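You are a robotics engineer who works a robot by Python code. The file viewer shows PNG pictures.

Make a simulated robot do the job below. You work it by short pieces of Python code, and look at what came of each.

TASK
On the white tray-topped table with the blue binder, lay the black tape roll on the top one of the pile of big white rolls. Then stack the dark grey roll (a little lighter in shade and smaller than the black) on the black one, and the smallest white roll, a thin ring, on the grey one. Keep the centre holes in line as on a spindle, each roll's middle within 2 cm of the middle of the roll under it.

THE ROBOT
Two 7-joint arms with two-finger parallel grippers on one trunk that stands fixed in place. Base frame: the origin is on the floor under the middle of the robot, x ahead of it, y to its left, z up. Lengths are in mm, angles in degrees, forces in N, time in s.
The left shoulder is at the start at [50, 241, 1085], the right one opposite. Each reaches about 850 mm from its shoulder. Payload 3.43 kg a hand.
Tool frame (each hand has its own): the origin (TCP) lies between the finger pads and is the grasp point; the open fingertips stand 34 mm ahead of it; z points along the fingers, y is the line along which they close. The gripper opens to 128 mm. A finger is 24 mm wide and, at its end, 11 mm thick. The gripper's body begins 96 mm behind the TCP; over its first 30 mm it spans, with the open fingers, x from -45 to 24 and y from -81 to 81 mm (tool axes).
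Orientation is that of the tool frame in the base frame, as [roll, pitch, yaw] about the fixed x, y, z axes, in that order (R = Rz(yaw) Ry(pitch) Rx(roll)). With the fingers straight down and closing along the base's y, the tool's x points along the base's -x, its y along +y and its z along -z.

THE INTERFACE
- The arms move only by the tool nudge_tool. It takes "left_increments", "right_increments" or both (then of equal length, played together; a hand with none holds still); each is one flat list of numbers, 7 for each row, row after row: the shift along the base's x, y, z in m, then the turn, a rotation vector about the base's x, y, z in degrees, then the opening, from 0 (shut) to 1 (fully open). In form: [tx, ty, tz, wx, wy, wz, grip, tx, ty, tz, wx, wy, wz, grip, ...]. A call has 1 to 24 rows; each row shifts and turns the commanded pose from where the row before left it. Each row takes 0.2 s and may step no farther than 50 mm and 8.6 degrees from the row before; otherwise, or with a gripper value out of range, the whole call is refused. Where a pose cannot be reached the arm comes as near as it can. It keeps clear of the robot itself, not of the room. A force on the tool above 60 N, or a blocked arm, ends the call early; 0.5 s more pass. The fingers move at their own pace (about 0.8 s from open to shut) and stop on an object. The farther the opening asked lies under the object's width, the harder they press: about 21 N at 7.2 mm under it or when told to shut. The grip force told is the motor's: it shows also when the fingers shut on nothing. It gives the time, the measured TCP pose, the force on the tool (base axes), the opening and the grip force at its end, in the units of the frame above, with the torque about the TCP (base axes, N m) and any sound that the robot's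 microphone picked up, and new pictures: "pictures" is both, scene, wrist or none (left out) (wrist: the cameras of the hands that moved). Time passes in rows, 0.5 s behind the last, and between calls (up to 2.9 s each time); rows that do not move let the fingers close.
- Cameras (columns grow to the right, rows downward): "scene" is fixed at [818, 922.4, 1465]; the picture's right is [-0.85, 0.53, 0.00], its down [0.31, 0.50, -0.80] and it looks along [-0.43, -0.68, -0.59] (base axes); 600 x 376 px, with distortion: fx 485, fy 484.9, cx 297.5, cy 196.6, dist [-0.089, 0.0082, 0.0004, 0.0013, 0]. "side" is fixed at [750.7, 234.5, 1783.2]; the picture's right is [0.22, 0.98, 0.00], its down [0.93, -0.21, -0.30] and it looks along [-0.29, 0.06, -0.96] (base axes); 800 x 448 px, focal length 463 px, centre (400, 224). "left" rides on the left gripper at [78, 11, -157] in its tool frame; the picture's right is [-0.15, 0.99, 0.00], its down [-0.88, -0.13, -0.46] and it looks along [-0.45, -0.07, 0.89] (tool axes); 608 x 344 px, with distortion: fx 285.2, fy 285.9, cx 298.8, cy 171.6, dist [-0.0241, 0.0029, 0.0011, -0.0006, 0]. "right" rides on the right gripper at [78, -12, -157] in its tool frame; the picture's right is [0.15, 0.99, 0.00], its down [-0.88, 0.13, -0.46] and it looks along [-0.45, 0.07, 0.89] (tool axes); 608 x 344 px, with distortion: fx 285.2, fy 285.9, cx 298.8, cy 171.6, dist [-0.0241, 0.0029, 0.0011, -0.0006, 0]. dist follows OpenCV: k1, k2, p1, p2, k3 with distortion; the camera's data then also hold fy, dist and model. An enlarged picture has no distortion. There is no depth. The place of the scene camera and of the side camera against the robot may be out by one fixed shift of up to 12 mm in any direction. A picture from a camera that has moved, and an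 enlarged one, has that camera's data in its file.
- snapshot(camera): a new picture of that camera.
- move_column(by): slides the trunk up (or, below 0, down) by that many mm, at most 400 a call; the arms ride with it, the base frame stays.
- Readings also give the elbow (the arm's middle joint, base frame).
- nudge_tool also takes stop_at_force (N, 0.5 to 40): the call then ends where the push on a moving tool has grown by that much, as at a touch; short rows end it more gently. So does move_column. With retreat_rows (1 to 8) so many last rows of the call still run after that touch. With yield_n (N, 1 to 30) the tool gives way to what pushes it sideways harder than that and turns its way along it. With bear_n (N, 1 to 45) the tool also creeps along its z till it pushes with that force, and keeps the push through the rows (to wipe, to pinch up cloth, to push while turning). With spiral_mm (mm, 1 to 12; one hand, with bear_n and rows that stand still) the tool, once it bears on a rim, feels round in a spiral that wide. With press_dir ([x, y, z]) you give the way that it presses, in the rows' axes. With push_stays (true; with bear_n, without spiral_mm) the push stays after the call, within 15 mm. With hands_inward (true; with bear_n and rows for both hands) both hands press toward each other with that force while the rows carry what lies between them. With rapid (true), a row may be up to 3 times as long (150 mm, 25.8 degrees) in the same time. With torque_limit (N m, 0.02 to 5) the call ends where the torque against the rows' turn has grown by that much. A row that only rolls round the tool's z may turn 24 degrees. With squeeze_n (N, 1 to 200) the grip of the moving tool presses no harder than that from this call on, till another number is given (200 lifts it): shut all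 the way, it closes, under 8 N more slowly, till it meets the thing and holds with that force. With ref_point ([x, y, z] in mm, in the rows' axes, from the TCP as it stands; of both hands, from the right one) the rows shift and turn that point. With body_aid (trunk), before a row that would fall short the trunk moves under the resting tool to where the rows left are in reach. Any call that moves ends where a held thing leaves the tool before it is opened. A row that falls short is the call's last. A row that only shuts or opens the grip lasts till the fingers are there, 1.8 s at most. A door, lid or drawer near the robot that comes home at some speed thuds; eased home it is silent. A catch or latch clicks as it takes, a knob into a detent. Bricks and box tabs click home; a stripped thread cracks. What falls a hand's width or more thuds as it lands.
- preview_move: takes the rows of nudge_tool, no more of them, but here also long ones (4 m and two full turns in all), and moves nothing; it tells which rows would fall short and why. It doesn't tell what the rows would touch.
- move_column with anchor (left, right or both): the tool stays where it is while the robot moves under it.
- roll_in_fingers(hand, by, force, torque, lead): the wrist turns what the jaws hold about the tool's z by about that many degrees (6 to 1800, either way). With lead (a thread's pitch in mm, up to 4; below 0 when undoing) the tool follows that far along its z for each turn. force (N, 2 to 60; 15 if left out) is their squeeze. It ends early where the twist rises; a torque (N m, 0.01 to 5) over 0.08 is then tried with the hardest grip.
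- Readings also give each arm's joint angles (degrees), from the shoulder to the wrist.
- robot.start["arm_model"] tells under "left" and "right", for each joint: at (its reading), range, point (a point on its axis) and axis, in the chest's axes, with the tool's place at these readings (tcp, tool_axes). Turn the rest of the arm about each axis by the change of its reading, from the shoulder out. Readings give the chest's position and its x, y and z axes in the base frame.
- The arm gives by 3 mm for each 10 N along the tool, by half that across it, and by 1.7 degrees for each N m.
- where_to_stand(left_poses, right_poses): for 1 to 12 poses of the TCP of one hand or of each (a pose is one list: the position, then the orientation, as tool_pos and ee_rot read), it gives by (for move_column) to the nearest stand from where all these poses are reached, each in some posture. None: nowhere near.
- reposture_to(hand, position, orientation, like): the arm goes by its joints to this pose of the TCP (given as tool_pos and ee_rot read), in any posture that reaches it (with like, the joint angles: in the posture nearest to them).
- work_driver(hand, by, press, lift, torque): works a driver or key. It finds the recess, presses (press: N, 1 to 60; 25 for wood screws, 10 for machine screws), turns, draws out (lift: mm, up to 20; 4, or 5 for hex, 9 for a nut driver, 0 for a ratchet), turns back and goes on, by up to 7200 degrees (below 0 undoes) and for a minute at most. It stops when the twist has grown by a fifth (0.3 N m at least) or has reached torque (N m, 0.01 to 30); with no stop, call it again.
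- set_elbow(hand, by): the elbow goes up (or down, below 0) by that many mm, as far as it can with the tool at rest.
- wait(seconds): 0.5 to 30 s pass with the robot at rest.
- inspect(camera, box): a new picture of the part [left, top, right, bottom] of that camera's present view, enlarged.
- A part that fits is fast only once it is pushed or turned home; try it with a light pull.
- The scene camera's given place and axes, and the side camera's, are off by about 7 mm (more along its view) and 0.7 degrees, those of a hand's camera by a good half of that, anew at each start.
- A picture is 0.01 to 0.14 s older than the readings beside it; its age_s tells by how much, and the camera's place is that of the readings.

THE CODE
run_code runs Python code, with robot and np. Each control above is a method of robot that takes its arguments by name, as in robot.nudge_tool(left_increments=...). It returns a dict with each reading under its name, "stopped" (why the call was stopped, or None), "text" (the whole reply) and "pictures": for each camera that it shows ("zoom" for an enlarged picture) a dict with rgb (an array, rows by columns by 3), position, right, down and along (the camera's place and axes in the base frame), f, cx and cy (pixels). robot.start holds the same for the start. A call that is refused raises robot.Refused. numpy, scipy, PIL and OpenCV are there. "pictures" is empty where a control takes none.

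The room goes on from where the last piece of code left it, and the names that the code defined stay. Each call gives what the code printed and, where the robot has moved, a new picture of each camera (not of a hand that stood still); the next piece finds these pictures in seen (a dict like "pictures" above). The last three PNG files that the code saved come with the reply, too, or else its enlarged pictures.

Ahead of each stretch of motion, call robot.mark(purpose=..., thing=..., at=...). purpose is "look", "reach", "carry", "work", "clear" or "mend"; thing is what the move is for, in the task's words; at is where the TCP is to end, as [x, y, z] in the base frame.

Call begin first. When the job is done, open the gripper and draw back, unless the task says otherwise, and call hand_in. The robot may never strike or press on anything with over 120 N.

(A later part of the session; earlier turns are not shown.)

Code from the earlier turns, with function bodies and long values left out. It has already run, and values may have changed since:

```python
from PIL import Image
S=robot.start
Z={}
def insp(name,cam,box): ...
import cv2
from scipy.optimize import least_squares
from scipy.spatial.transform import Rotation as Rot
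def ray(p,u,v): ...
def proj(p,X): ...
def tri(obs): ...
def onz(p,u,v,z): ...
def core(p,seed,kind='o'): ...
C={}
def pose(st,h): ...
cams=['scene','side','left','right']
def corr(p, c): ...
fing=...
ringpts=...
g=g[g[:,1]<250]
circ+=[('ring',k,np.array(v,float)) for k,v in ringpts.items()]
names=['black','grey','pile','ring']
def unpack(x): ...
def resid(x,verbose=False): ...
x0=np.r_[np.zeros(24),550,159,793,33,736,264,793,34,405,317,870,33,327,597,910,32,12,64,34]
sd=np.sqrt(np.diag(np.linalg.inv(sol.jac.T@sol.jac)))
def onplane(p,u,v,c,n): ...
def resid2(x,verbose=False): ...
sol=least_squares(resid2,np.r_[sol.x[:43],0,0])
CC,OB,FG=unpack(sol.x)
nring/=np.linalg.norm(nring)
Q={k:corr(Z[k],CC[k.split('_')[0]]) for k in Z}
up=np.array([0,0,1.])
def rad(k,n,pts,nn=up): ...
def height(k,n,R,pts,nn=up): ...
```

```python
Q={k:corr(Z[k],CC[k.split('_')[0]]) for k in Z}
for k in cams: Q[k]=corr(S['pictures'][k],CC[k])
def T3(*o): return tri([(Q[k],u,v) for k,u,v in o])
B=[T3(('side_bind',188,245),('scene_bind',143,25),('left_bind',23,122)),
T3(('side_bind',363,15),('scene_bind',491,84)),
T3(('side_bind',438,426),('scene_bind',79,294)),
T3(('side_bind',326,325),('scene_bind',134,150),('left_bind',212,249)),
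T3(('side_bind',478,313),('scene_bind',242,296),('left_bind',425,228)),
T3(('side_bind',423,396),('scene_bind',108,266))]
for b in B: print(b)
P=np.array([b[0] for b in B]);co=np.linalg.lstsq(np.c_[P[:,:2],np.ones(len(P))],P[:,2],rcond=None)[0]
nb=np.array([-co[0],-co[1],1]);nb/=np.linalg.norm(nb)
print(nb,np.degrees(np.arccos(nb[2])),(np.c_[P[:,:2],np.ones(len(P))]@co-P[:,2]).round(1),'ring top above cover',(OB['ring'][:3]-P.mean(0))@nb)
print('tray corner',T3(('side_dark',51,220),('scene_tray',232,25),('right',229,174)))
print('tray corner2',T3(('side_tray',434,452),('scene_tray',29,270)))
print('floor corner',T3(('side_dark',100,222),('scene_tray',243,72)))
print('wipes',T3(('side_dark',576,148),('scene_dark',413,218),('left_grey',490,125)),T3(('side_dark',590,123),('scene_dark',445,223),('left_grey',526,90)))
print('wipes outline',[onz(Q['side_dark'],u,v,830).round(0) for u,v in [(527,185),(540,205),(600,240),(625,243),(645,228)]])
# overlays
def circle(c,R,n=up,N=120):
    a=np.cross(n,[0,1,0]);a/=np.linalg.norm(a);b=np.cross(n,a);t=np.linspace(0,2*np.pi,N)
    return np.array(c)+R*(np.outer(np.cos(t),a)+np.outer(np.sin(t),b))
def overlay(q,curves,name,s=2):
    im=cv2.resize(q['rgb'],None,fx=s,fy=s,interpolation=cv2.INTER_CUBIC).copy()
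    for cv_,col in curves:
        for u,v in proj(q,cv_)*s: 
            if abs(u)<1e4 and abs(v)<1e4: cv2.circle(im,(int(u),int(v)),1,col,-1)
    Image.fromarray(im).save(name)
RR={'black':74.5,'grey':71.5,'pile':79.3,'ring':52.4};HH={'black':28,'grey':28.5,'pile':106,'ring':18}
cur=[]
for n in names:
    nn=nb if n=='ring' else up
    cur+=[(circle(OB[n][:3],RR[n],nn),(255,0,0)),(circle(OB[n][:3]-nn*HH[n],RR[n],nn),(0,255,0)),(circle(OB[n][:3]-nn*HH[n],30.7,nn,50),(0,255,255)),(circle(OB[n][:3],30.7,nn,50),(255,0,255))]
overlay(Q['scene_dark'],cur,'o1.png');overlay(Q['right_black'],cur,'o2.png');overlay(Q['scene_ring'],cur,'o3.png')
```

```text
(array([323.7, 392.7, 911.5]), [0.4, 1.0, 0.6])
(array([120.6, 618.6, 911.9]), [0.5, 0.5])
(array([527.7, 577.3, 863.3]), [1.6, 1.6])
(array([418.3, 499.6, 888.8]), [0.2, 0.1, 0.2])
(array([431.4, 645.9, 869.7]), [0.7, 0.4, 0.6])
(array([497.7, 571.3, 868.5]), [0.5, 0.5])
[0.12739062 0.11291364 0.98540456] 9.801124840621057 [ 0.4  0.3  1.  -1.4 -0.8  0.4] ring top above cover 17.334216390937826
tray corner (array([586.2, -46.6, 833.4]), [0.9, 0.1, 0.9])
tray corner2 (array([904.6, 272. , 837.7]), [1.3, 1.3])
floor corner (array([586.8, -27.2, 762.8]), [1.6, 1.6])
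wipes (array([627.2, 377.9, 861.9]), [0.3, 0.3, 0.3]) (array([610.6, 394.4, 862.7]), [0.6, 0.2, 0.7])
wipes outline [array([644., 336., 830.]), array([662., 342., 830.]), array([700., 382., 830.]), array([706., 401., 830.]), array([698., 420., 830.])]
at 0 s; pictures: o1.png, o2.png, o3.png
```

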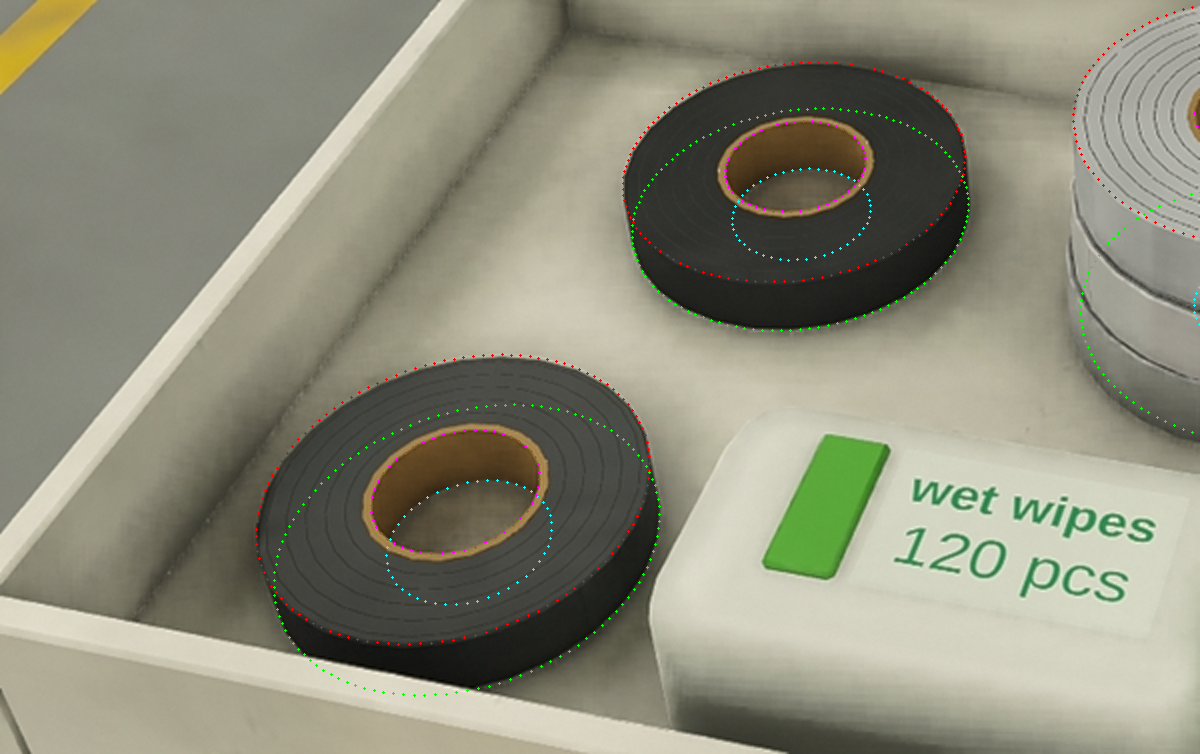

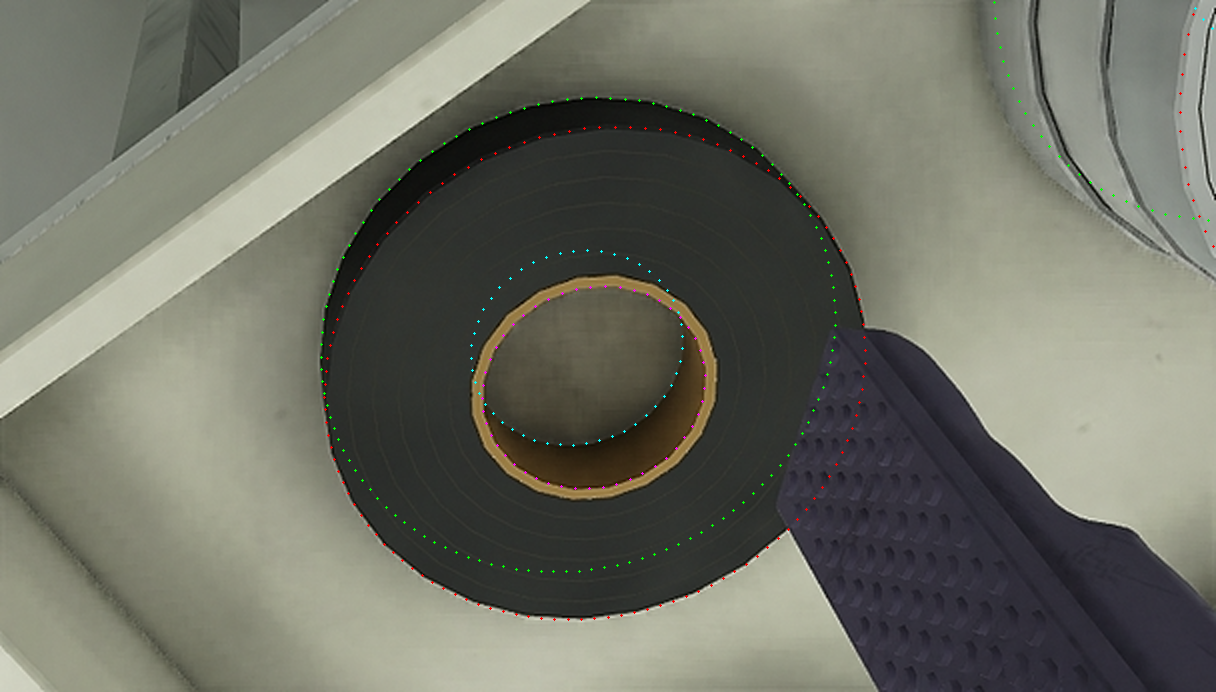

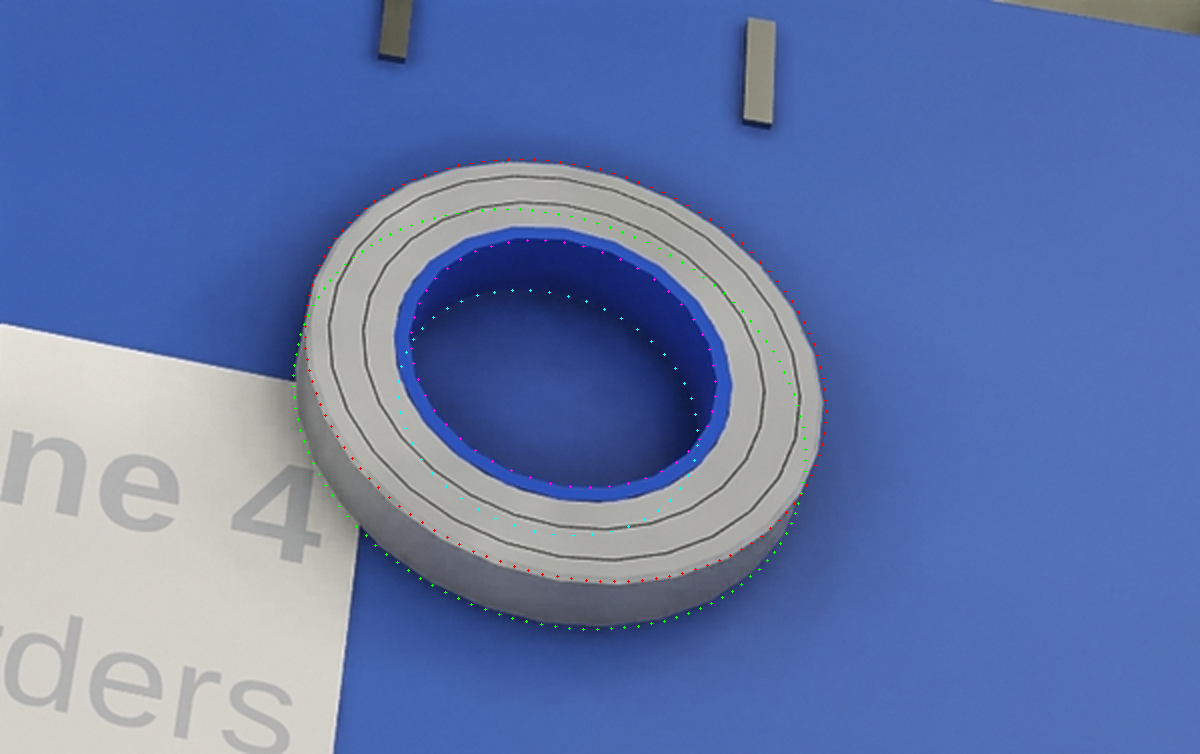

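```python
R0=np.diag([-1.,1,-1])
def Rz(a): return Rot.from_euler('z',a,degrees=True).as_matrix()
def Rtool(yaw,tilt=0): return Rz(yaw)@Rot.from_euler('y',-tilt,degrees=True).as_matrix()@R0
def rows_from(P0,R_0,poses):
    rows=[];p,R=P0,R_0
    for q,Rq,g in poses:
        rows+=list((np.array(q)-p)/1000)+list(Rot.from_matrix(Rq@R.T).as_rotvec(degrees=True))+[g]
        p,R=np.array(q,float),Rq
    return [float(v) for v in rows]
P0,RL=pose(S,'left')
Rb=Rtool(-33);print(Rb.round(2))
gb=np.r_[OB['black'][:2]+51.4*Rb[:2,1],799]
pb=np.r_[OB['pile'][:2]+51.4*Rb[:2,1],905.5]
Rg=Rtool(-33,20);print(Rg.round(2))
gg=np.r_[OB['grey'][:2]-49*Rg[:2,1]+7*Rg[:2,0]/np.cos(np.radians(20)),801]
u=lambda h:np.array([0,0,h])
for dy in (0,-30):
    Rg2=Rz(dy)@Rg
    pg=np.r_[OB['pile'][:2]+(Rz(dy)@(gg-OB['grey'][:3]))[:2],801+134.5]
    seq=[(gb+u(65),Rb,.6),(gb,Rb,.6),(gb+u(130),Rb,.6),(pb+u(25),Rb,.6),(pb,Rb,.6),(pb+u(50),Rb,.6),(gg+u(100),Rg,.6),(gg,Rg,.6),(gg+u(150),Rg,.6),(pg+u(25),Rg2,.6),(pg,Rg2,.6),(pg+u(50),Rg2,.6)]
    Rn=Rot.from_rotvec(np.cross(up,nb)/np.linalg.norm(np.cross(up,nb))*np.arccos(nb[2])).as_matrix()
    Rr=Rn@Rtool(-33+dy);gr=OB['ring'][:3]+nb*20
    pr=np.r_[OB['pile'][:2],961.5]
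    seq+=[(gr+nb*60,Rr,1),(gr,Rr,1),(gr+u(60),Rr,1),(pr+u(25),Rtool(-33+dy),1),(pr,Rtool(-33+dy),1),(pr+u(120),Rtool(-33+dy),1)]
    r=robot.preview_move(left_increments=rows_from(P0,RL,seq));print(dy,r['text'])
print(gb,pb,gg,pg,gr)
```

```text
[[-0.84  0.54  0.  ]
 [ 0.54  0.84  0.  ]
 [ 0.    0.   -1.  ]]
[[-0.79  0.54  0.29]
 [ 0.51  0.84 -0.19]
 [-0.34  0.   -0.94]]
0 left hand would fall short: row 1, 2, 3, 7, 8, 9, 10 (row 1: joint 1, 2 at its end (1 is at the shoulder); short by 54.0 mm and 5.0 degrees; another posture of the arm reaches the last pose; with body_aid the robot looks for a place from which the rows are in reach)
-30 left hand would fall short: row 1, 2, 3, 7, 8, 9, 10 (row 1: joint 1, 2 at its end (1 is at the shoulder); short by 54.0 mm and 5.0 degrees; another posture of the arm reaches the last pose; with body_aid the robot looks for a place from which the rows are in reach)
[574.47135614 200.71356791 799.        ] [431.02046559 361.13607253 905.5       ] [700.70904421 226.41198442 801.        ] [356.18876601 302.01991652 935.5       ] [326.62852688 599.56483251 925.6762028 ]
at 0 s; pictures: scene, side
```

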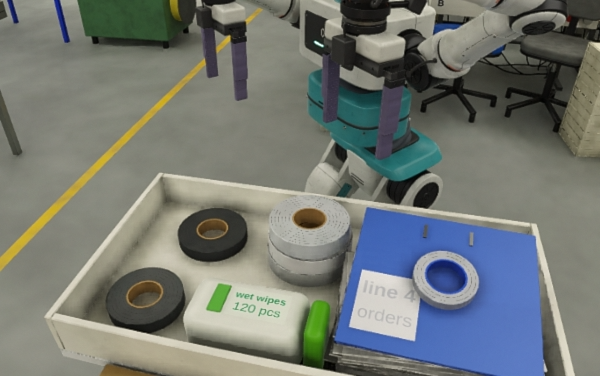

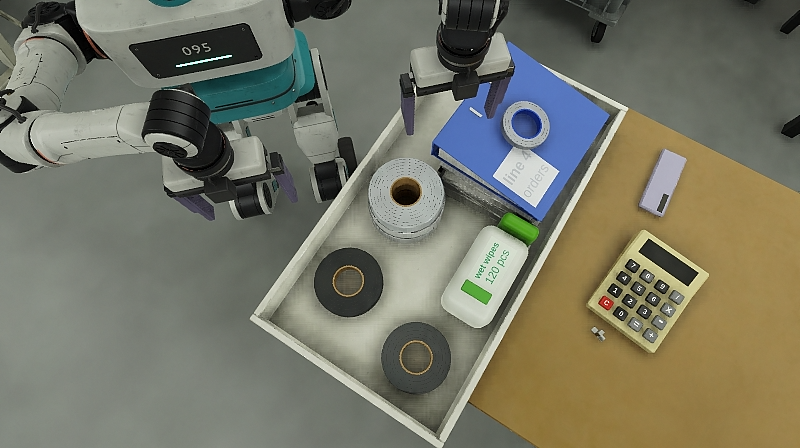

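```python
AM=S['arm_model'];CH=np.array(S['chest position'])
def fk(h,q,ch=None):
    m=AM[h];R=np.eye(3);t=np.zeros(3);pts=[]
    ch=CH if ch is None else ch
    for i in range(7):
        a=np.array(m['axis'][i]);a=a/np.linalg.norm(a);p=np.array(m['point'][i])
        pts.append(R@p+t+ch)
        Ri=Rot.from_rotvec(a*np.radians(q[i]-m['at'][i])).as_matrix()
        t=R@(p-Ri@p)+t;R=R@Ri
    return R@np.array(m['tcp'])+t+ch,R@np.array(m['tool_axes']).T,np.array(pts)
def ik(h,P,R,q0,w=1e-3):
    rg=np.array(AM[h]['range'])
    def f(q):
        p,r,_=fk(h,q);return np.r_[p-P,5*Rot.from_matrix(r@R.T).as_rotvec(degrees=True),w*(q-q0)]
    s=least_squares(f,np.clip(q0,rg[:,0]+1,rg[:,1]-1),bounds=(rg[:,0],rg[:,1]),max_nfev=60)
    return s.x,np.linalg.norm(s.fun[:6])
qL=np.array(S['left_joint angles']);qR=np.array(S['right_joint angles'])
print(fk('left',qL)[0])
rng=np.random.default_rng(0)
def cands(h,q0,P,R,n=50):
    rg=np.array(AM[h]['range']);out=[];Ps=fk(h,q0)[0]
    for i in range(n):
        q,e=ik(h,P,R,rng.uniform(rg[:,0],rg[:,1]))
        if e<0.5:
            F=[fk(h,q0+(q-q0)*s) for s in np.linspace(0,1,21)]
            path=np.array([f[0] for f in F]);d=(P-Ps)/np.linalg.norm(P-Ps);w=path-Ps
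            dev=np.linalg.norm(w-np.outer(np.clip(w@d,0,np.linalg.norm(P-Ps)),d),axis=1).max()
            tilt=max(np.degrees(np.arccos(np.clip(-f[1][2,2],-1,1))) for f in F)
            out.append((dev,tilt,path[:,2].min(),q,F[-1][2][3]))
    out.sort(key=lambda o:o[0]);return out
for o in cands('left',qL,gb+u(100),Rb,70): print(round(o[0]),round(o[1]),round(o[2]),o[3].round(0),o[4].round(0))
```

```text
[ 373.51185782  399.91665916 1113.35396473]
171 43 854 [ 111.   25. -120.   68.  116.  -80.    2.] [ 322.  357. 1180.]
193 32 855 [ 94.  29. -88.  68.  92. -95.   6.] [ 330.  374. 1108.]
197 30 854 [ 91.  29. -82.  68.  88. -98.   6.] [ 331.  372. 1093.]
203 28 853 [  87.   28.  -74.   68.   82. -102.    6.] [ 333.  369. 1075.]
203 28 853 [  87.   28.  -74.   68.   81. -102.    6.] [ 333.  369. 1074.]
213 25 850 [  80.   25.  -61.   68.   71. -109.    4.] [ 335.  358. 1044.]
223 22 846 [  74.   21.  -49.   68.   60. -115.    1.] [ 336.  341. 1017.]
223 22 846 [  74.   21.  -49.   68.   60. -115.    1.] [ 336.  341. 1017.]
223 22 846 [  74.   21.  -49.   68.   60. -115.    1.] [ 336.  341. 1017.]
348 86 879 [ 123.   15. -147.   68.  -38.   67.  172.] [ 313.  310. 1235.]
348 86 879 [ 123.   15. -147.   68.  -38.   67.  172.] [ 313.  310. 1235.]
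348 86 879 [ 123.   15. -147.   68.  -38.   67.  172.] [ 313.  310. 1235.]
348 86 879 [ 123.   15. -147.   68.  -38.   67.  172.] [ 313.  310. 1235.]
348 86 879 [ 123.   15. -147.   68.  -38.   67.  172.] [ 313.  310. 1235.]
at 0 s; pictures: none, as the robot has not moved
```

```python
tipsT=np.array([[x,y,34] for x in(-12,12) for y in(-75,75)],float)
for P in ([560,270,960],[560,280,990],[540,300,1010],[500,330,1040]):
  for q3 in (-130,-115,-100):
    P=np.array(P,float)
    q,e=ik('left',P,Rb,np.array([110,30,q3,70,110,-85,2.]),w=np.array([1e-4,1e-4,1,1e-4,1e-4,1e-4,1e-4]))
    F=[fk('left',qL+(q-qL)*s) for s in np.linspace(0,1,11)]
    path=np.array([f[0] for f in F]);d=(P-P0)/np.linalg.norm(P-P0);w=path-P0
    dev=np.linalg.norm(w-np.outer(np.clip(w@d,0,np.linalg.norm(P-P0)),d),axis=1).max()
    print(P,q.round(0),'e',round(e,1),'dev',round(dev),'len',round(np.linalg.norm(np.diff(path,axis=0),axis=1).sum()),'tilt',round(max(np.degrees(np.arccos(np.clip(-f[1][2,2],-1,1))) for f in F)),'tipmin',round(min((tipsT@f[1].T+f[0])[:,2].min() for f in F)),'elbow',F[-1][2][3].round(0))
    if q3==-115: print('    ',path.round(0).astype(int).tolist())
```

```text
[560. 270. 960.] [ 124.   31. -130.   70.  124.  -82.   -7.] e 0.0 dev 158 len 565 tilt 43 tipmin 818 elbow [ 285.  388. 1226.]
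[560. 270. 960.] [ 116.   35. -115.   70.  113.  -89.   -3.] e 0.0 dev 166 len 550 tilt 38 tipmin 826 elbow [ 291.  404. 1194.]
     [[374, 400, 1113], [359, 460, 1093], [353, 494, 1053], [362, 500, 1003], [385, 478, 957], [418, 435, 922], [451, 381, 902], [482, 329, 897], [508, 288, 903], [533, 267, 922], [560, 270, 960]]
[560. 270. 960.] [ 108.   37. -100.   70.  103.  -96.   -1.] e 0.0 dev 172 len 548 tilt 34 tipmin 832 elbow [ 298.  413. 1162.]
[560. 280. 990.] [ 126.   31. -130.   67.  125.  -86.   -9.] e 0.0 dev 160 len 564 tilt 44 tipmin 831 elbow [ 279.  387. 1236.]
[560. 280. 990.] [ 119.   35. -115.   67.  114.  -92.   -5.] e 0.0 dev 166 len 548 tilt 39 tipmin 840 elbow [ 286.  403. 1205.]
     [[374, 400, 1113], [358, 461, 1095], [351, 496, 1056], [360, 502, 1008], [384, 480, 963], [417, 439, 931], [452, 386, 914], [483, 335, 912], [510, 296, 922], [535, 277, 946], [560, 280, 990]]
[560. 280. 990.] [ 111.   37. -100.   67.  104.  -99.   -3.] e 0.0 dev 172 len 545 tilt 34 tipmin 847 elbow [ 294.  411. 1175.]
[ 540.  300. 1010.] [ 130.   35. -130.   71.  124.  -88.   -9.] e 0.0 dev 154 len 533 tilt 42 tipmin 849 elbow [ 259.  407. 1244.]
[ 540.  300. 1010.] [ 122.   39. -115.   71.  114.  -95.   -5.] e 0.0 dev 159 len 516 tilt 37 tipmin 858 elbow [ 268.  423. 1213.]
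     [[374, 400, 1113], [356, 459, 1097], [347, 494, 1062], [354, 501, 1017], [375, 482, 976], [407, 443, 946], [440, 395, 931], [470, 348, 931], [496, 312, 943], [519, 295, 968], [540, 300, 1010]]
[ 540.  300. 1010.] [ 114.   41. -100.   71.  105. -101.   -3.] e 0.0 dev 164 len 511 tilt 33 tipmin 867 elbow [ 277.  430. 1182.]
[ 500.  330. 1040.] [ 137.   43. -130.   79.  123.  -93.   -8.] e 0.0 dev 143 len 481 tilt 39 tipmin 878 elbow [ 222.  440. 1251.]
[ 500.  330. 1040.] [ 129.   47. -115.   79.  114.  -99.   -5.] e 0.0 dev 146 len 461 tilt 34 tipmin 888 elbow [ 232.  454. 1220.]
     [[374, 400, 1113], [353, 457, 1101], [340, 491, 1071], [342, 498, 1032], [359, 483, 995], [387, 450, 970], [417, 409, 959], [445, 368, 961], [467, 337, 975], [486, 323, 1000], [500, 330, 1040]]
[ 500.  330. 1040.] [ 119.   49. -100.   79.  107. -106.   -2.] e 0.0 dev 149 len 453 tilt 30 tipmin 897 elbow [ 243.  461. 1190.]
at 0 s; pictures: none, as the robot has not moved
```

```python
for via,tl in (([340,420,1010],0),([300,430,1000],0),([380,400,1000],20),([360,420,1000],25),([380,440,1010],30),([340,470,1010],15),([330,520,1010],0),([340,400,1000],30)):
    seq=[(np.array(via,float),Rtool(-20,tl),.6),(np.array([480,300,970.]),Rtool(-30,tl/2),.6),(gb+u(65),Rb,.6),(gb,Rb,.6)]
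    r=robot.preview_move(left_increments=rows_from(P0,RL,seq));print(via,tl,r['text'])
print({k:v for k,v in r.items() if k!='pictures'})
```

```text
[340, 420, 1010] 0 left hand would fall short: row 3, 4 (row 3: joint 1, 2 at its end (1 is at the shoulder); short by 51.0 mm and 1.0 degrees; another posture of the arm reaches the last pose; with body_aid the robot looks for a place from which the rows are in reach)
[300, 430, 1000] 0 left hand would fall short: row 3, 4 (row 3: joint 1, 2 at its end (1 is at the shoulder); short by 52.0 mm and 1.0 degrees; another posture of the arm reaches the last pose; with body_aid the robot looks for a place from which the rows are in reach)
[380, 400, 1000] 20 left hand would fall short: row 3, 4 (row 3: joint 1, 2 at its end (1 is at the shoulder); short by 41.0 mm and 3.0 degrees; another posture of the arm reaches the last pose; with body_aid the robot looks for a place from which the rows are in reach)
[360, 420, 1000] 25 left hand would fall short: row 3, 4 (row 3: joint 1, 2 at its end (1 is at the shoulder); short by 38.0 mm and 3.0 degrees; another posture of the arm reaches the last pose; with body_aid the robot looks for a place from which the rows are in reach)
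[380, 440, 1010] 30 every row is in reach
[340, 470, 1010] 15 left hand would fall short: row 3, 4 (row 3: joint 1, 2 at its end (1 is at the shoulder); short by 43.0 mm and 2.0 degrees; another posture of the arm reaches the last pose; with body_aid the robot looks for a place from which the rows are in reach)
[330, 520, 1010] 0 left hand would fall short: row 3, 4 (row 3: joint 1, 2 at its end (1 is at the shoulder); short by 51.0 mm and 1.0 degrees; another posture of the arm reaches the last pose; with body_aid the robot looks for a place from which the rows are in reach)
[340, 400, 1000] 30 every row is in reach
{'stopped': None, 'text': 'every row is in reach', 'every row is in reach': ''}
at 0 s; pictures: scene, side
```

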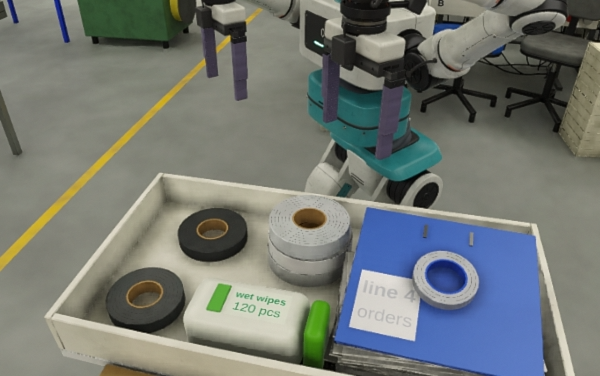

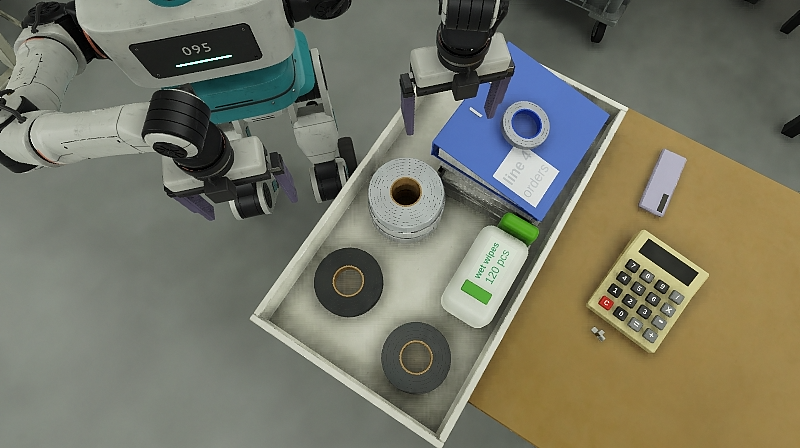

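```python
from scipy.spatial.transform import Slerp
def dense(wps,blend):
    # wps: list of (P,R,g); corners rounded by quadratic Bezier, blend in mm (per inner waypoint)
    Rref=wps[0][1]
    V=np.array([np.r_[p,Rot.from_matrix(R@Rref.T).as_rotvec(degrees=True),g] for p,R,g in wps],float)
    if np.isscalar(blend): blend=[blend]*(len(V)-2)
    out=[V[0]]
    def line(b):
        a=out[-1]
        for s in np.linspace(0,1,40)[1:]: out.append(a+(b-a)*s)
    for i in range(1,len(V)-1):
        l1=np.linalg.norm(V[i,:3]-V[i-1,:3]);l2=np.linalg.norm(V[i+1,:3]-V[i,:3])
        b=blend[i-1];b1,b2=(b,b) if np.isscalar(b) else b
        A=V[i]+(V[i-1]-V[i])*min(b1/l1,1 if i==1 else .5);B=V[i]+(V[i+1]-V[i])*min(b2/l2,1 if i==len(V)-2 else .5)
        line(A)
        for s in np.linspace(0,1,40)[1:]: out.append((1-s)**2*A+2*s*(1-s)*V[i]+s*s*B)
    line(V[-1]);return np.array(out),Rref
def plan(wps,blend=30,step=36,ease=(2,2)):
    D,Rref=dense(wps,blend)
    ds=np.maximum(np.linalg.norm(np.diff(D[:,:3],axis=0),axis=1),np.linalg.norm(np.diff(D[:,3:6],axis=0),axis=1)*50/8.6)+1e-9
    s=np.r_[0,np.cumsum(ds)]
    for n in range(1,25):
        w=np.array([min(1,(i+1)/(ease[0]+1),(n-i)/(ease[1]+1)) for i in range(n)])
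        if s[-1]/w.sum()<=step: break
    ss=np.cumsum(w)/w.sum()*s[-1]
    X=np.array([np.interp(ss,s,D[:,j]) for j in range(7)]).T
    return [(x[:3],Rot.from_rotvec(x[3:6],degrees=True).as_matrix()@Rref,float(np.clip(x[6],0,1))) for x in X]
pg=np.r_[OB['pile'][:2]+(gg-OB['grey'][:3])[:2],801+134.5];Rr=Rn@Rtool(-33)
rest=[(gb,Rb,.6),(gb+u(130),Rb,.6),(pb,Rb,.6),(gg+u(100),Rg,.6),(gg,Rg,.6),(pg,Rg,.6),(gr,Rr,1)]
for via,tl in (([380,410,1000],30),([385,410,1000],35),([400,400,1000],35),([400,400,1000],40),([420,390,1005],40),([375,430,1000],33)):
    pl=plan([(P0,RL,1),(np.array(via,float),Rtool(-25,tl),.85),(np.array([520,260,965.]),Rtool(-33,10),.6),(gb+u(70),Rb,.6)],blend=[25,50],step=45)
    k=24-len(pl)
    r=robot.preview_move(left_increments=rows_from(P0,RL,pl+rest[:k]));print(via,tl,len(pl),r['text'])
    seq=[(np.array(via,float),Rtool(-25,tl),.85),(np.array([520,260,965.]),Rtool(-33,10),.6),(gb+u(70),Rb,.6)]+rest
    r=robot.preview_move(left_increments=rows_from(P0,RL,seq));print('    ',r['text'])
```

```text
[380, 410, 1000] 30 14 left hand would fall short: row 13, 14, 15, 16, 18, 19, 20 (row 13: joint 1, 2 at its end (1 is at the shoulder); short by 25.0 mm and 2.0 degrees; another posture of the arm reaches the last pose; with body_aid the robot looks for a place from which the rows are in reach)
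     every row is in reach
[385, 410, 1000] 35 15 left hand would fall short: row 14, 15, 16, 17, 19, 20, 21 (row 14: joint 1, 2 at its end (1 is at the shoulder); short by 26.0 mm and 2.0 degrees; another posture of the arm reaches the last pose; with body_aid the robot looks for a place from which the rows are in reach)
     every row is in reach
[400, 400, 1000] 35 14 left hand would fall short: row 13, 14, 15, 16, 18, 19, 20 (row 13: joint 1, 2 at its end (1 is at the shoulder); short by 26.0 mm and 2.0 degrees; another posture of the arm reaches the last pose; with body_aid the robot looks for a place from which the rows are in reach)
     left hand would fall short: row 3, 4, 5, 7, 8, 9 (row 3: joint 1, 2 at its end (1 is at the shoulder); short by 42.0 mm and 4.0 degrees; another posture of the arm reaches the last pose; with body_aid the robot looks for a place from which the rows are in reach)
[400, 400, 1000] 40 15 every row is in reach
     every row is in reach
[420, 390, 1005] 40 15 every row is in reach
     every row is in reach
[375, 430, 1000] 33 15 left hand would fall short: row 14, 15, 16, 17, 19, 20, 21 (row 14: joint 1, 2 at its end (1 is at the shoulder); short by 25.0 mm and 2.0 degrees; another posture of the arm reaches the last pose; with body_aid the robot looks for a place from which the rows are in reach)
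     left hand would fall short: row 3, 4, 5, 7, 8, 9 (row 3: joint 1, 2 at its end (1 is at the shoulder); short by 40.0 mm and 3.0 degrees; another posture of the arm reaches the last pose; with body_aid the robot looks for a place from which the rows are in reach)
at 0 s; pictures: scene, side
```

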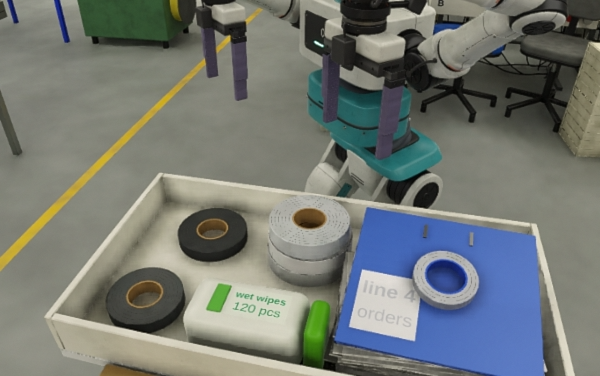

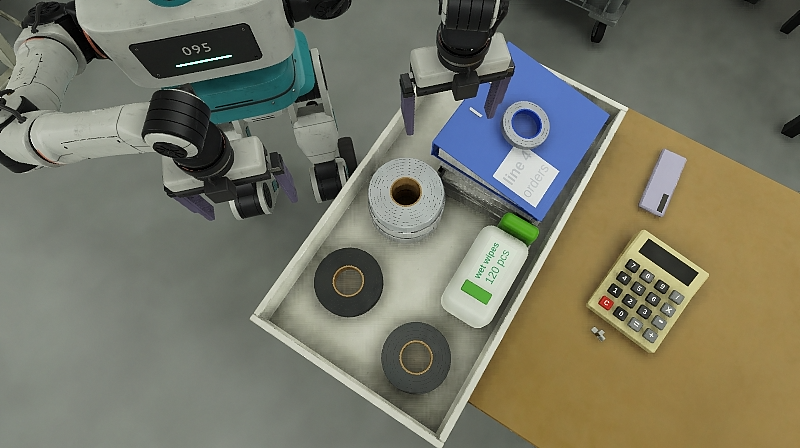

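```python
for via,tl in (([420,390,1000],38),([420,390,1000],40),([420,390,1000],42),([420,390,1000],45),([430,380,1000],42),([440,370,1000],42),([440,370,1000],45),([410,390,995],42),([420,390,1010],42)):
  out=[]
  for st in (36,40,45):
    pl=plan([(P0,RL,1),(np.array(via,float),Rtool(-25,tl),.85),(np.array([535,245,955.]),Rtool(-33,10),.6),(gb+u(70),Rb,.6)],blend=[25,50],step=st)
    k=24-len(pl)
    r=robot.preview_move(left_increments=rows_from(P0,RL,pl+rest[:k]));out.append((len(pl),r['text'][:50]))
  print(via,tl,out)
```

```text
[420, 390, 1000] 38 [(17, 'left hand would fall short: row 15, 16, 17, 18, 19'), (16, 'every row is in reach'), (14, 'left hand would fall short: row 13, 14, 15, 16, 18')]
[420, 390, 1000] 40 [(18, 'every row is in reach'), (16, 'every row is in reach'), (15, 'every row is in reach')]
[420, 390, 1000] 42 [(18, 'every row is in reach'), (16, 'every row is in reach'), (15, 'every row is in reach')]
[420, 390, 1000] 45 [(19, 'every row is in reach'), (17, 'every row is in reach'), (15, 'every row is in reach')]
[430, 380, 1000] 42 [(18, 'every row is in reach'), (16, 'every row is in reach'), (15, 'every row is in reach')]
[440, 370, 1000] 42 [(18, 'left hand would fall short: row 16, 17, 18, 19, 20'), (16, 'left hand would fall short: row 15, 16, 17, 18, 20'), (15, 'left hand would fall short: row 14, 15, 16, 17, 19')]
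[440, 370, 1000] 45 [(19, 'every row is in reach'), (17, 'every row is in reach'), (15, 'every row is in reach')]
[410, 390, 995] 42 [(18, 'every row is in reach'), (16, 'every row is in reach'), (15, 'every row is in reach')]
[420, 390, 1010] 42 [(18, 'every row is in reach'), (16, 'every row is in reach'), (15, 'left hand would fall short: row 14, 15, 16, 17, 19')]
at 0 s; pictures: scene, side
```

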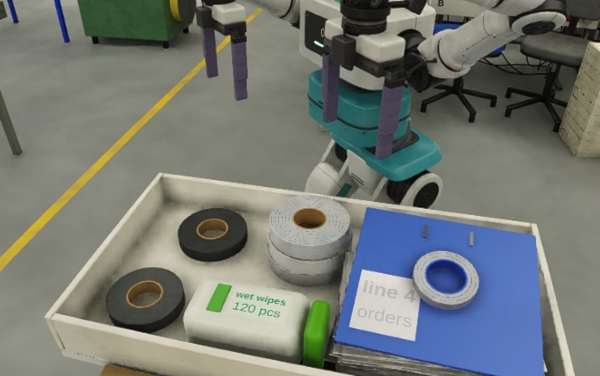

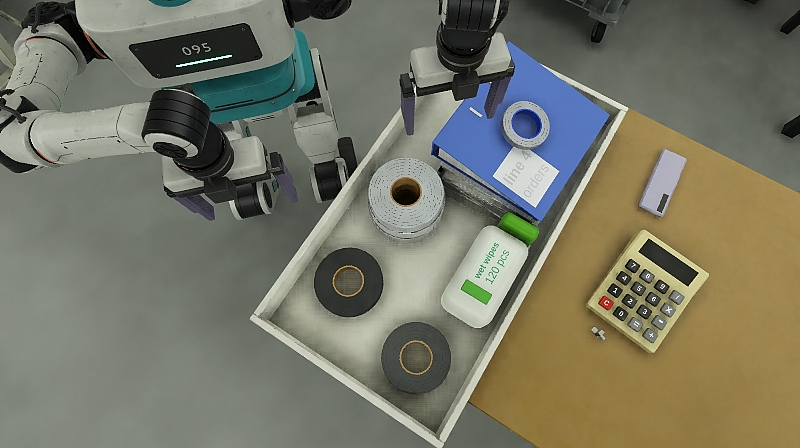

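```python
cmd=[P0.copy(),RL.copy(),1.0]
def show(r):
    for k in ['t','stopped','left_tool_pos','left_ee_rot','left_force','left_wrist_torque','left_opening','left_grip_force','left_joint angles','left_elbow','right_tool_pos','chest position']: print(k,r.get(k))
    print([l for l in r['text'].split('\n') if not l.startswith(('left_','right_','t:','chest','trunk'))])
def run(pl,**kw):
    global last
    last=robot.nudge_tool(left_increments=rows_from(cmd[0],cmd[1],pl),**kw)
    if last['stopped']: cmd[0],cmd[1]=pose(last,'left');cmd[2]=pl[-1][2]
    else: cmd[:]=[np.array(pl[-1][0],float),pl[-1][1],pl[-1][2]]
    show(last);print('cmd',cmd[0].round(1),Rot.from_matrix(cmd[1]).as_euler('xyz',degrees=True).round(1));return last
pl=plan([(P0,RL,1),(np.array([418,390,1000.]),Rtool(-25,43),.85),(np.array([535,245,955.]),Rtool(-33,10),.6),(gb+u(70),Rb,.6)],blend=[25,50],step=38)
pv=robot.preview_move(left_increments=rows_from(P0,RL,pl+rest[:24-len(pl)]));print(pv['text'])
if 'every row' in pv['text']:
    robot.mark(purpose='reach',thing='black tape roll',at=gb.round(0).tolist())
    run(pl)
```

```text
every row is in reach
t 4.0
stopped None
left_tool_pos [574.7, 200.9, 868.4]
left_ee_rot [179.9, -0.2, 147.0]
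left_force [0.7, 0.7, 0.7]
left_wrist_torque [0.0, 0.0, -0.01]
left_opening 77.1
left_grip_force 0.0
left_joint angles [80.2, 27.0, -68.2, 68.2, 75.2, -102.7, 4.9]
left_elbow [335.7, 367.9, 1044.2]
right_tool_pos [437.4, 45.9, 1083.5]
chest position [-0.8, -0.2, 1085.2]
["left joints allow a turn about the tool's z of: [170.0, -170.0]"]
cmd [574.5 200.7 869. ] [180.   0. 147.]
at 4 s; pictures: scene, left, side
```

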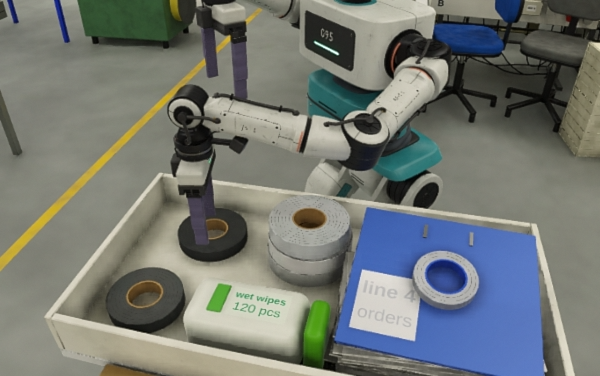

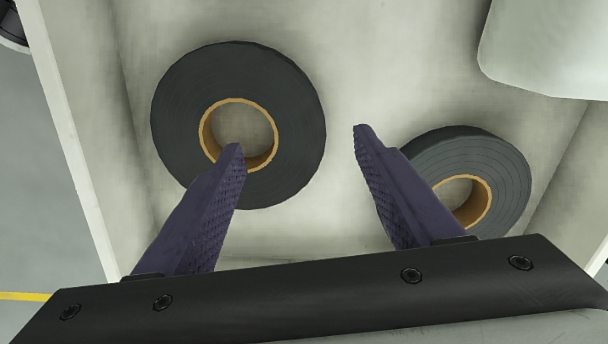

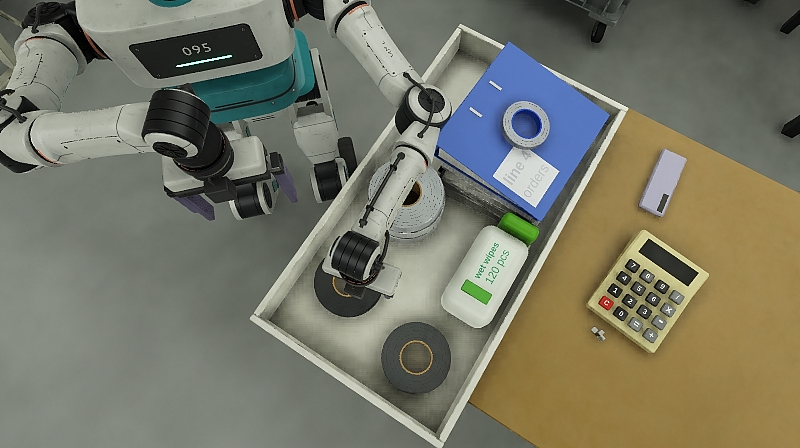

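```python
p=insp('left_b2','left',[130,25,400,225]);q=corr(p,CC['left'])
overlay(q,cur,'o1.png')
p=insp('left_g2','left',[380,110,550,250]);q=corr(p,CC['left'])
overlay(q,cur,'o2.png')
p=insp('scene_b2','scene',[150,170,280,275]);q=corr(p,CC['scene'])
T,R=pose(last,'left');o=last['left_opening']/2+0.7
tips=np.array([[x,y,33.6] for x in(-11.7,11.7) for y in(-o,o)])@R.T+T
overlay(q,cur+[(tips,(255,255,0))],'o3.png')
```

```text
left_b2 (346, 608, 3) {'position': array([ 516.7,  252.9, 1025.2]), 'right': array([ 6.625e-01,  7.491e-01, -5.000e-04]), 'down': array([ 0.6681, -0.5906,  0.4526]), 'along': array([ 0.3387, -0.3002, -0.8917]), 'f': 487.4, 'cx': 362.7, 'cy': 253.9, 'age_s': 0.037}
left_g2 (346, 608, 3) {'position': array([ 516.7,  252.9, 1025.2]), 'right': array([ 6.625e-01,  7.491e-01, -5.000e-04]), 'down': array([ 0.6681, -0.5906,  0.4526]), 'along': array([ 0.3387, -0.3002, -0.8917]), 'f': 692.2, 'cx': -106.2, 'cy': 152.7, 'age_s': 0.037}
scene_b2 (377, 600, 3) {'position': array([ 818. ,  922.4, 1465. ]), 'right': array([-0.8481,  0.5298,  0.    ]), 'down': array([ 0.3144,  0.5034, -0.8048]), 'along': array([-0.4264, -0.6826, -0.5935]), 'f': 1720.2, 'cx': 595.6, 'cy': 95.4, 'age_s': 0.039}
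at 4 s; pictures: o2.png, scene_b2.png, o3.png
```

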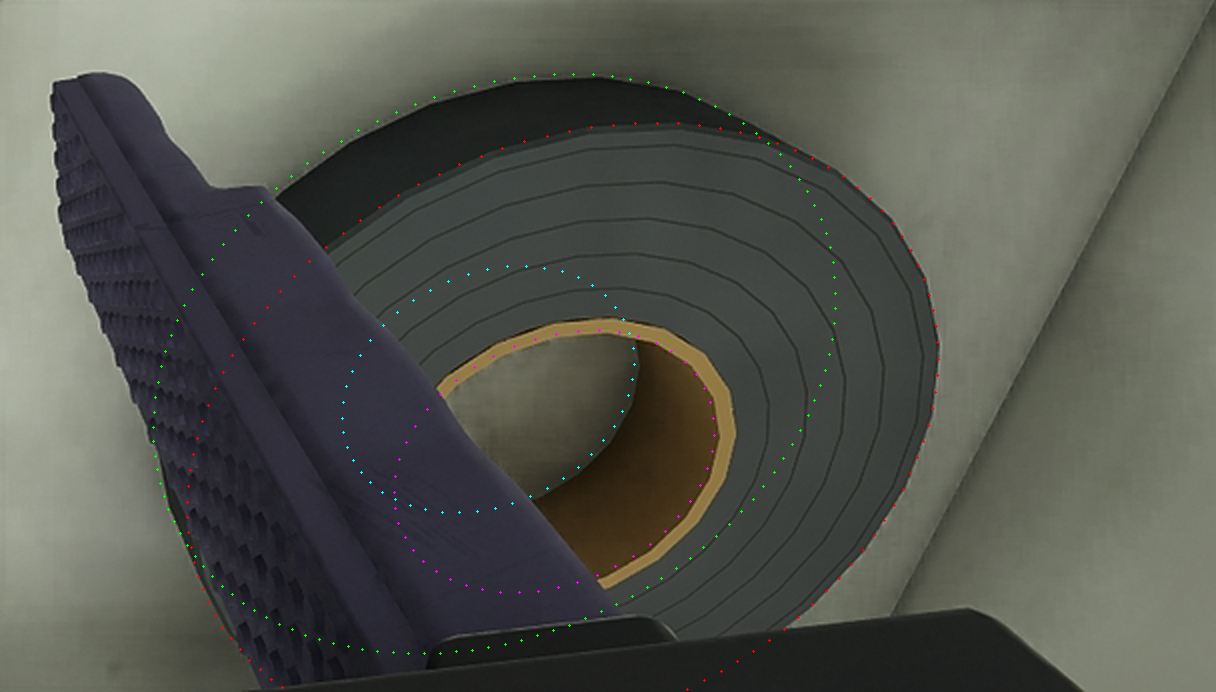

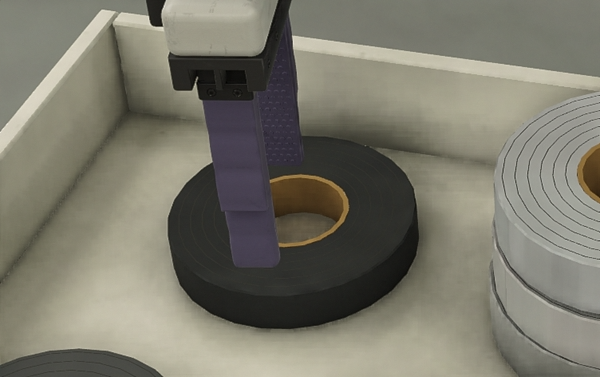

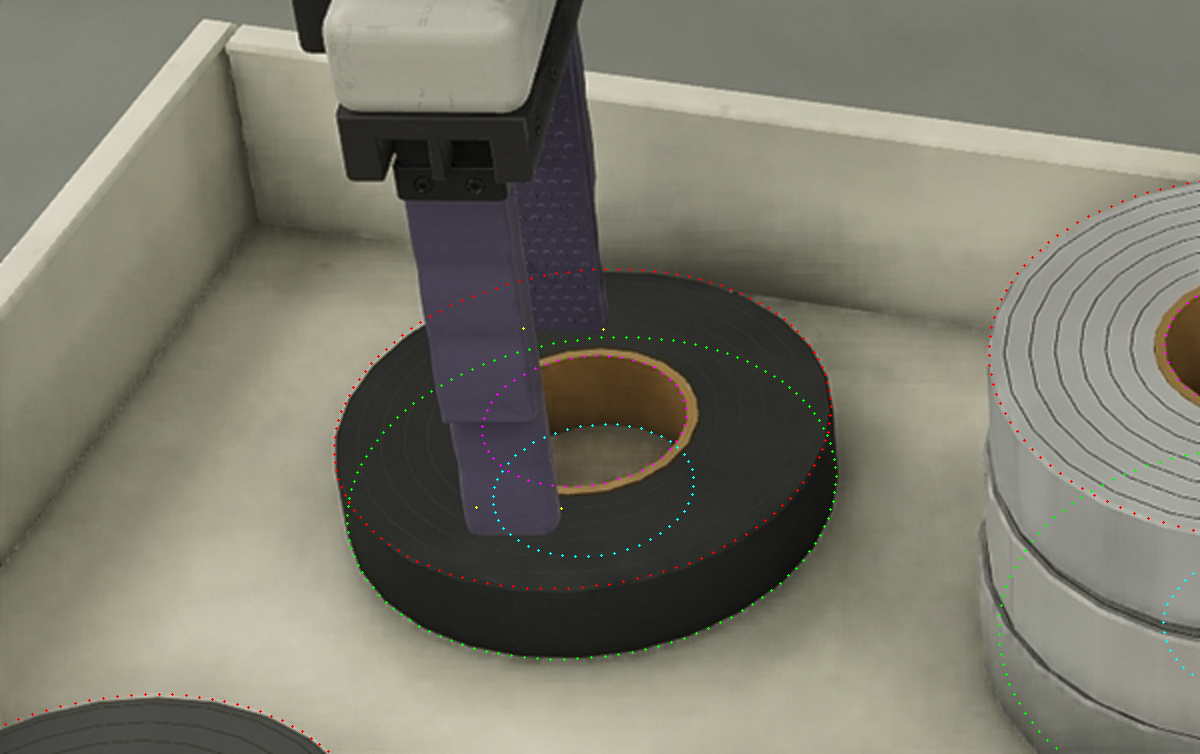

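```python
pl=plan([tuple(cmd),(gb,Rb,.6)],step=24,ease=(1,3))+[(gb,Rb,0.0)]
run(pl)
```

```text
t 6.7
stopped None
left_tool_pos [573.9, 201.3, 797.6]
left_ee_rot [180.0, 0.1, 147.0]
left_force [-0.3, -0.5, -0.3]
left_wrist_torque [-0.03, -0.04, 0.03]
left_opening 46.6
left_grip_force 20.7
left_joint angles [73.3, 27.3, -69.5, 67.9, 71.5, -95.8, 4.1]
left_elbow [323.0, 367.6, 1009.8]
right_tool_pos [437.5, 45.9, 1083.4]
chest position [-0.8, -0.2, 1085.2]
["left joints allow a turn about the tool's z of: [170.0, -170.0]"]
cmd [574.5 200.7 799. ] [180.   0. 147.]
at 7 s; pictures: scene, left, side
```

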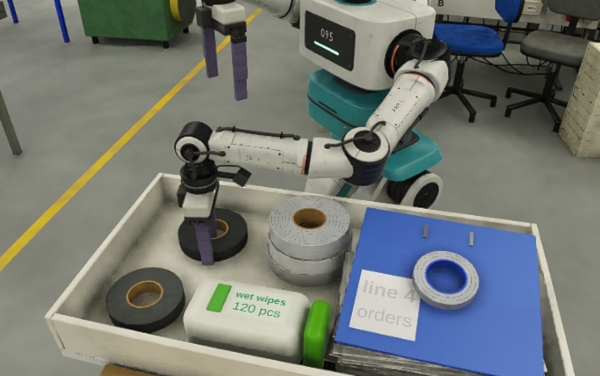

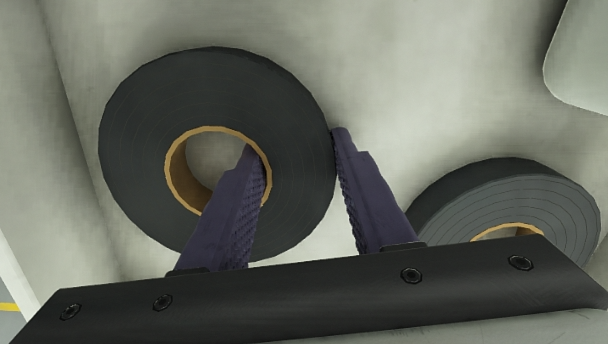

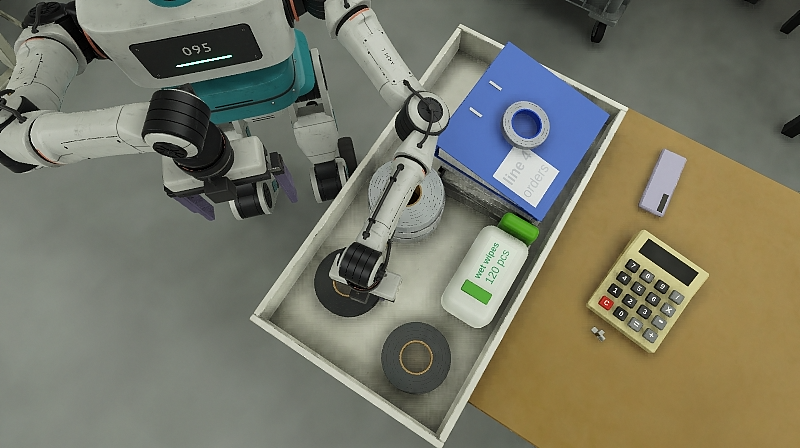

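```python
ref_b=seen['left']['rgb'].copy();Tg,Rg_=pose(last,'left')
held=Rg_.T@(OB['black'][:3]-Tg);heldn=Rg_.T@up
pl=plan([tuple(cmd),(gb+u(140),Rb,0),(pb+u(32),Rb,0),(pb+u(14),Rb,0)],blend=[(80,45),(35,18)],step=32,ease=(2,3))
pv=robot.preview_move(left_increments=rows_from(cmd[0],cmd[1],pl+rest[2:][:24-len(pl)]));print(len(pl),pv['text'])
if 'every row' in pv['text']:
    robot.mark(purpose='carry',thing='black tape roll',at=pb.round(0).tolist())
    run(pl)
    T,R=pose(last,'left');c=T+R@held;n=R@heldn;print(c,n)
    cu=[(circle(c,74.5,n),(255,0,0)),(circle(c-28*n,74.5,n),(0,255,0)),(circle(c,30.7,n,50),(255,0,255)),(circle(OB['pile'][:3],79.3),(255,255,0)),(circle(OB['pile'][:3],30.7),(0,255,255))]
    a=robot.inspect(camera='left',box=[70,25,400,280])['pictures']['zoom'];b=robot.inspect(camera='scene',box=[245,160,375,290])['pictures']['zoom']
    overlay(corr(a,CC['left']),cu,'o1.png');overlay(corr(b,CC['scene']),cu,'o2.png')
```

```text
14 every row is in reach
t 9.8
stopped None
left_tool_pos [430.8, 364.1, 919.3]
left_ee_rot [179.9, 0.1, 147.0]
left_force [-0.3, -0.5, -2.1]
left_wrist_torque [0.07, -0.09, -0.02]
left_opening 46.4
left_grip_force 20.6
left_joint angles [85.5, 67.7, -72.0, 104.4, 91.8, -103.8, 3.7]
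left_elbow [187.3, 520.5, 1083.2]
right_tool_pos [437.6, 45.9, 1083.3]
chest position [-0.1, -0.7, 1087.9]
["left joints allow a turn about the tool's z of: [170.0, -160.0]"]
cmd [431.  361.1 919.5] [180.   0. 147.]
[403.38502531 320.41810916 910.85743386] [-9.50570280e-04 -1.46375475e-03  9.99998477e-01]
at 10 s; pictures: scene, left, side, o1.png, o2.png
```

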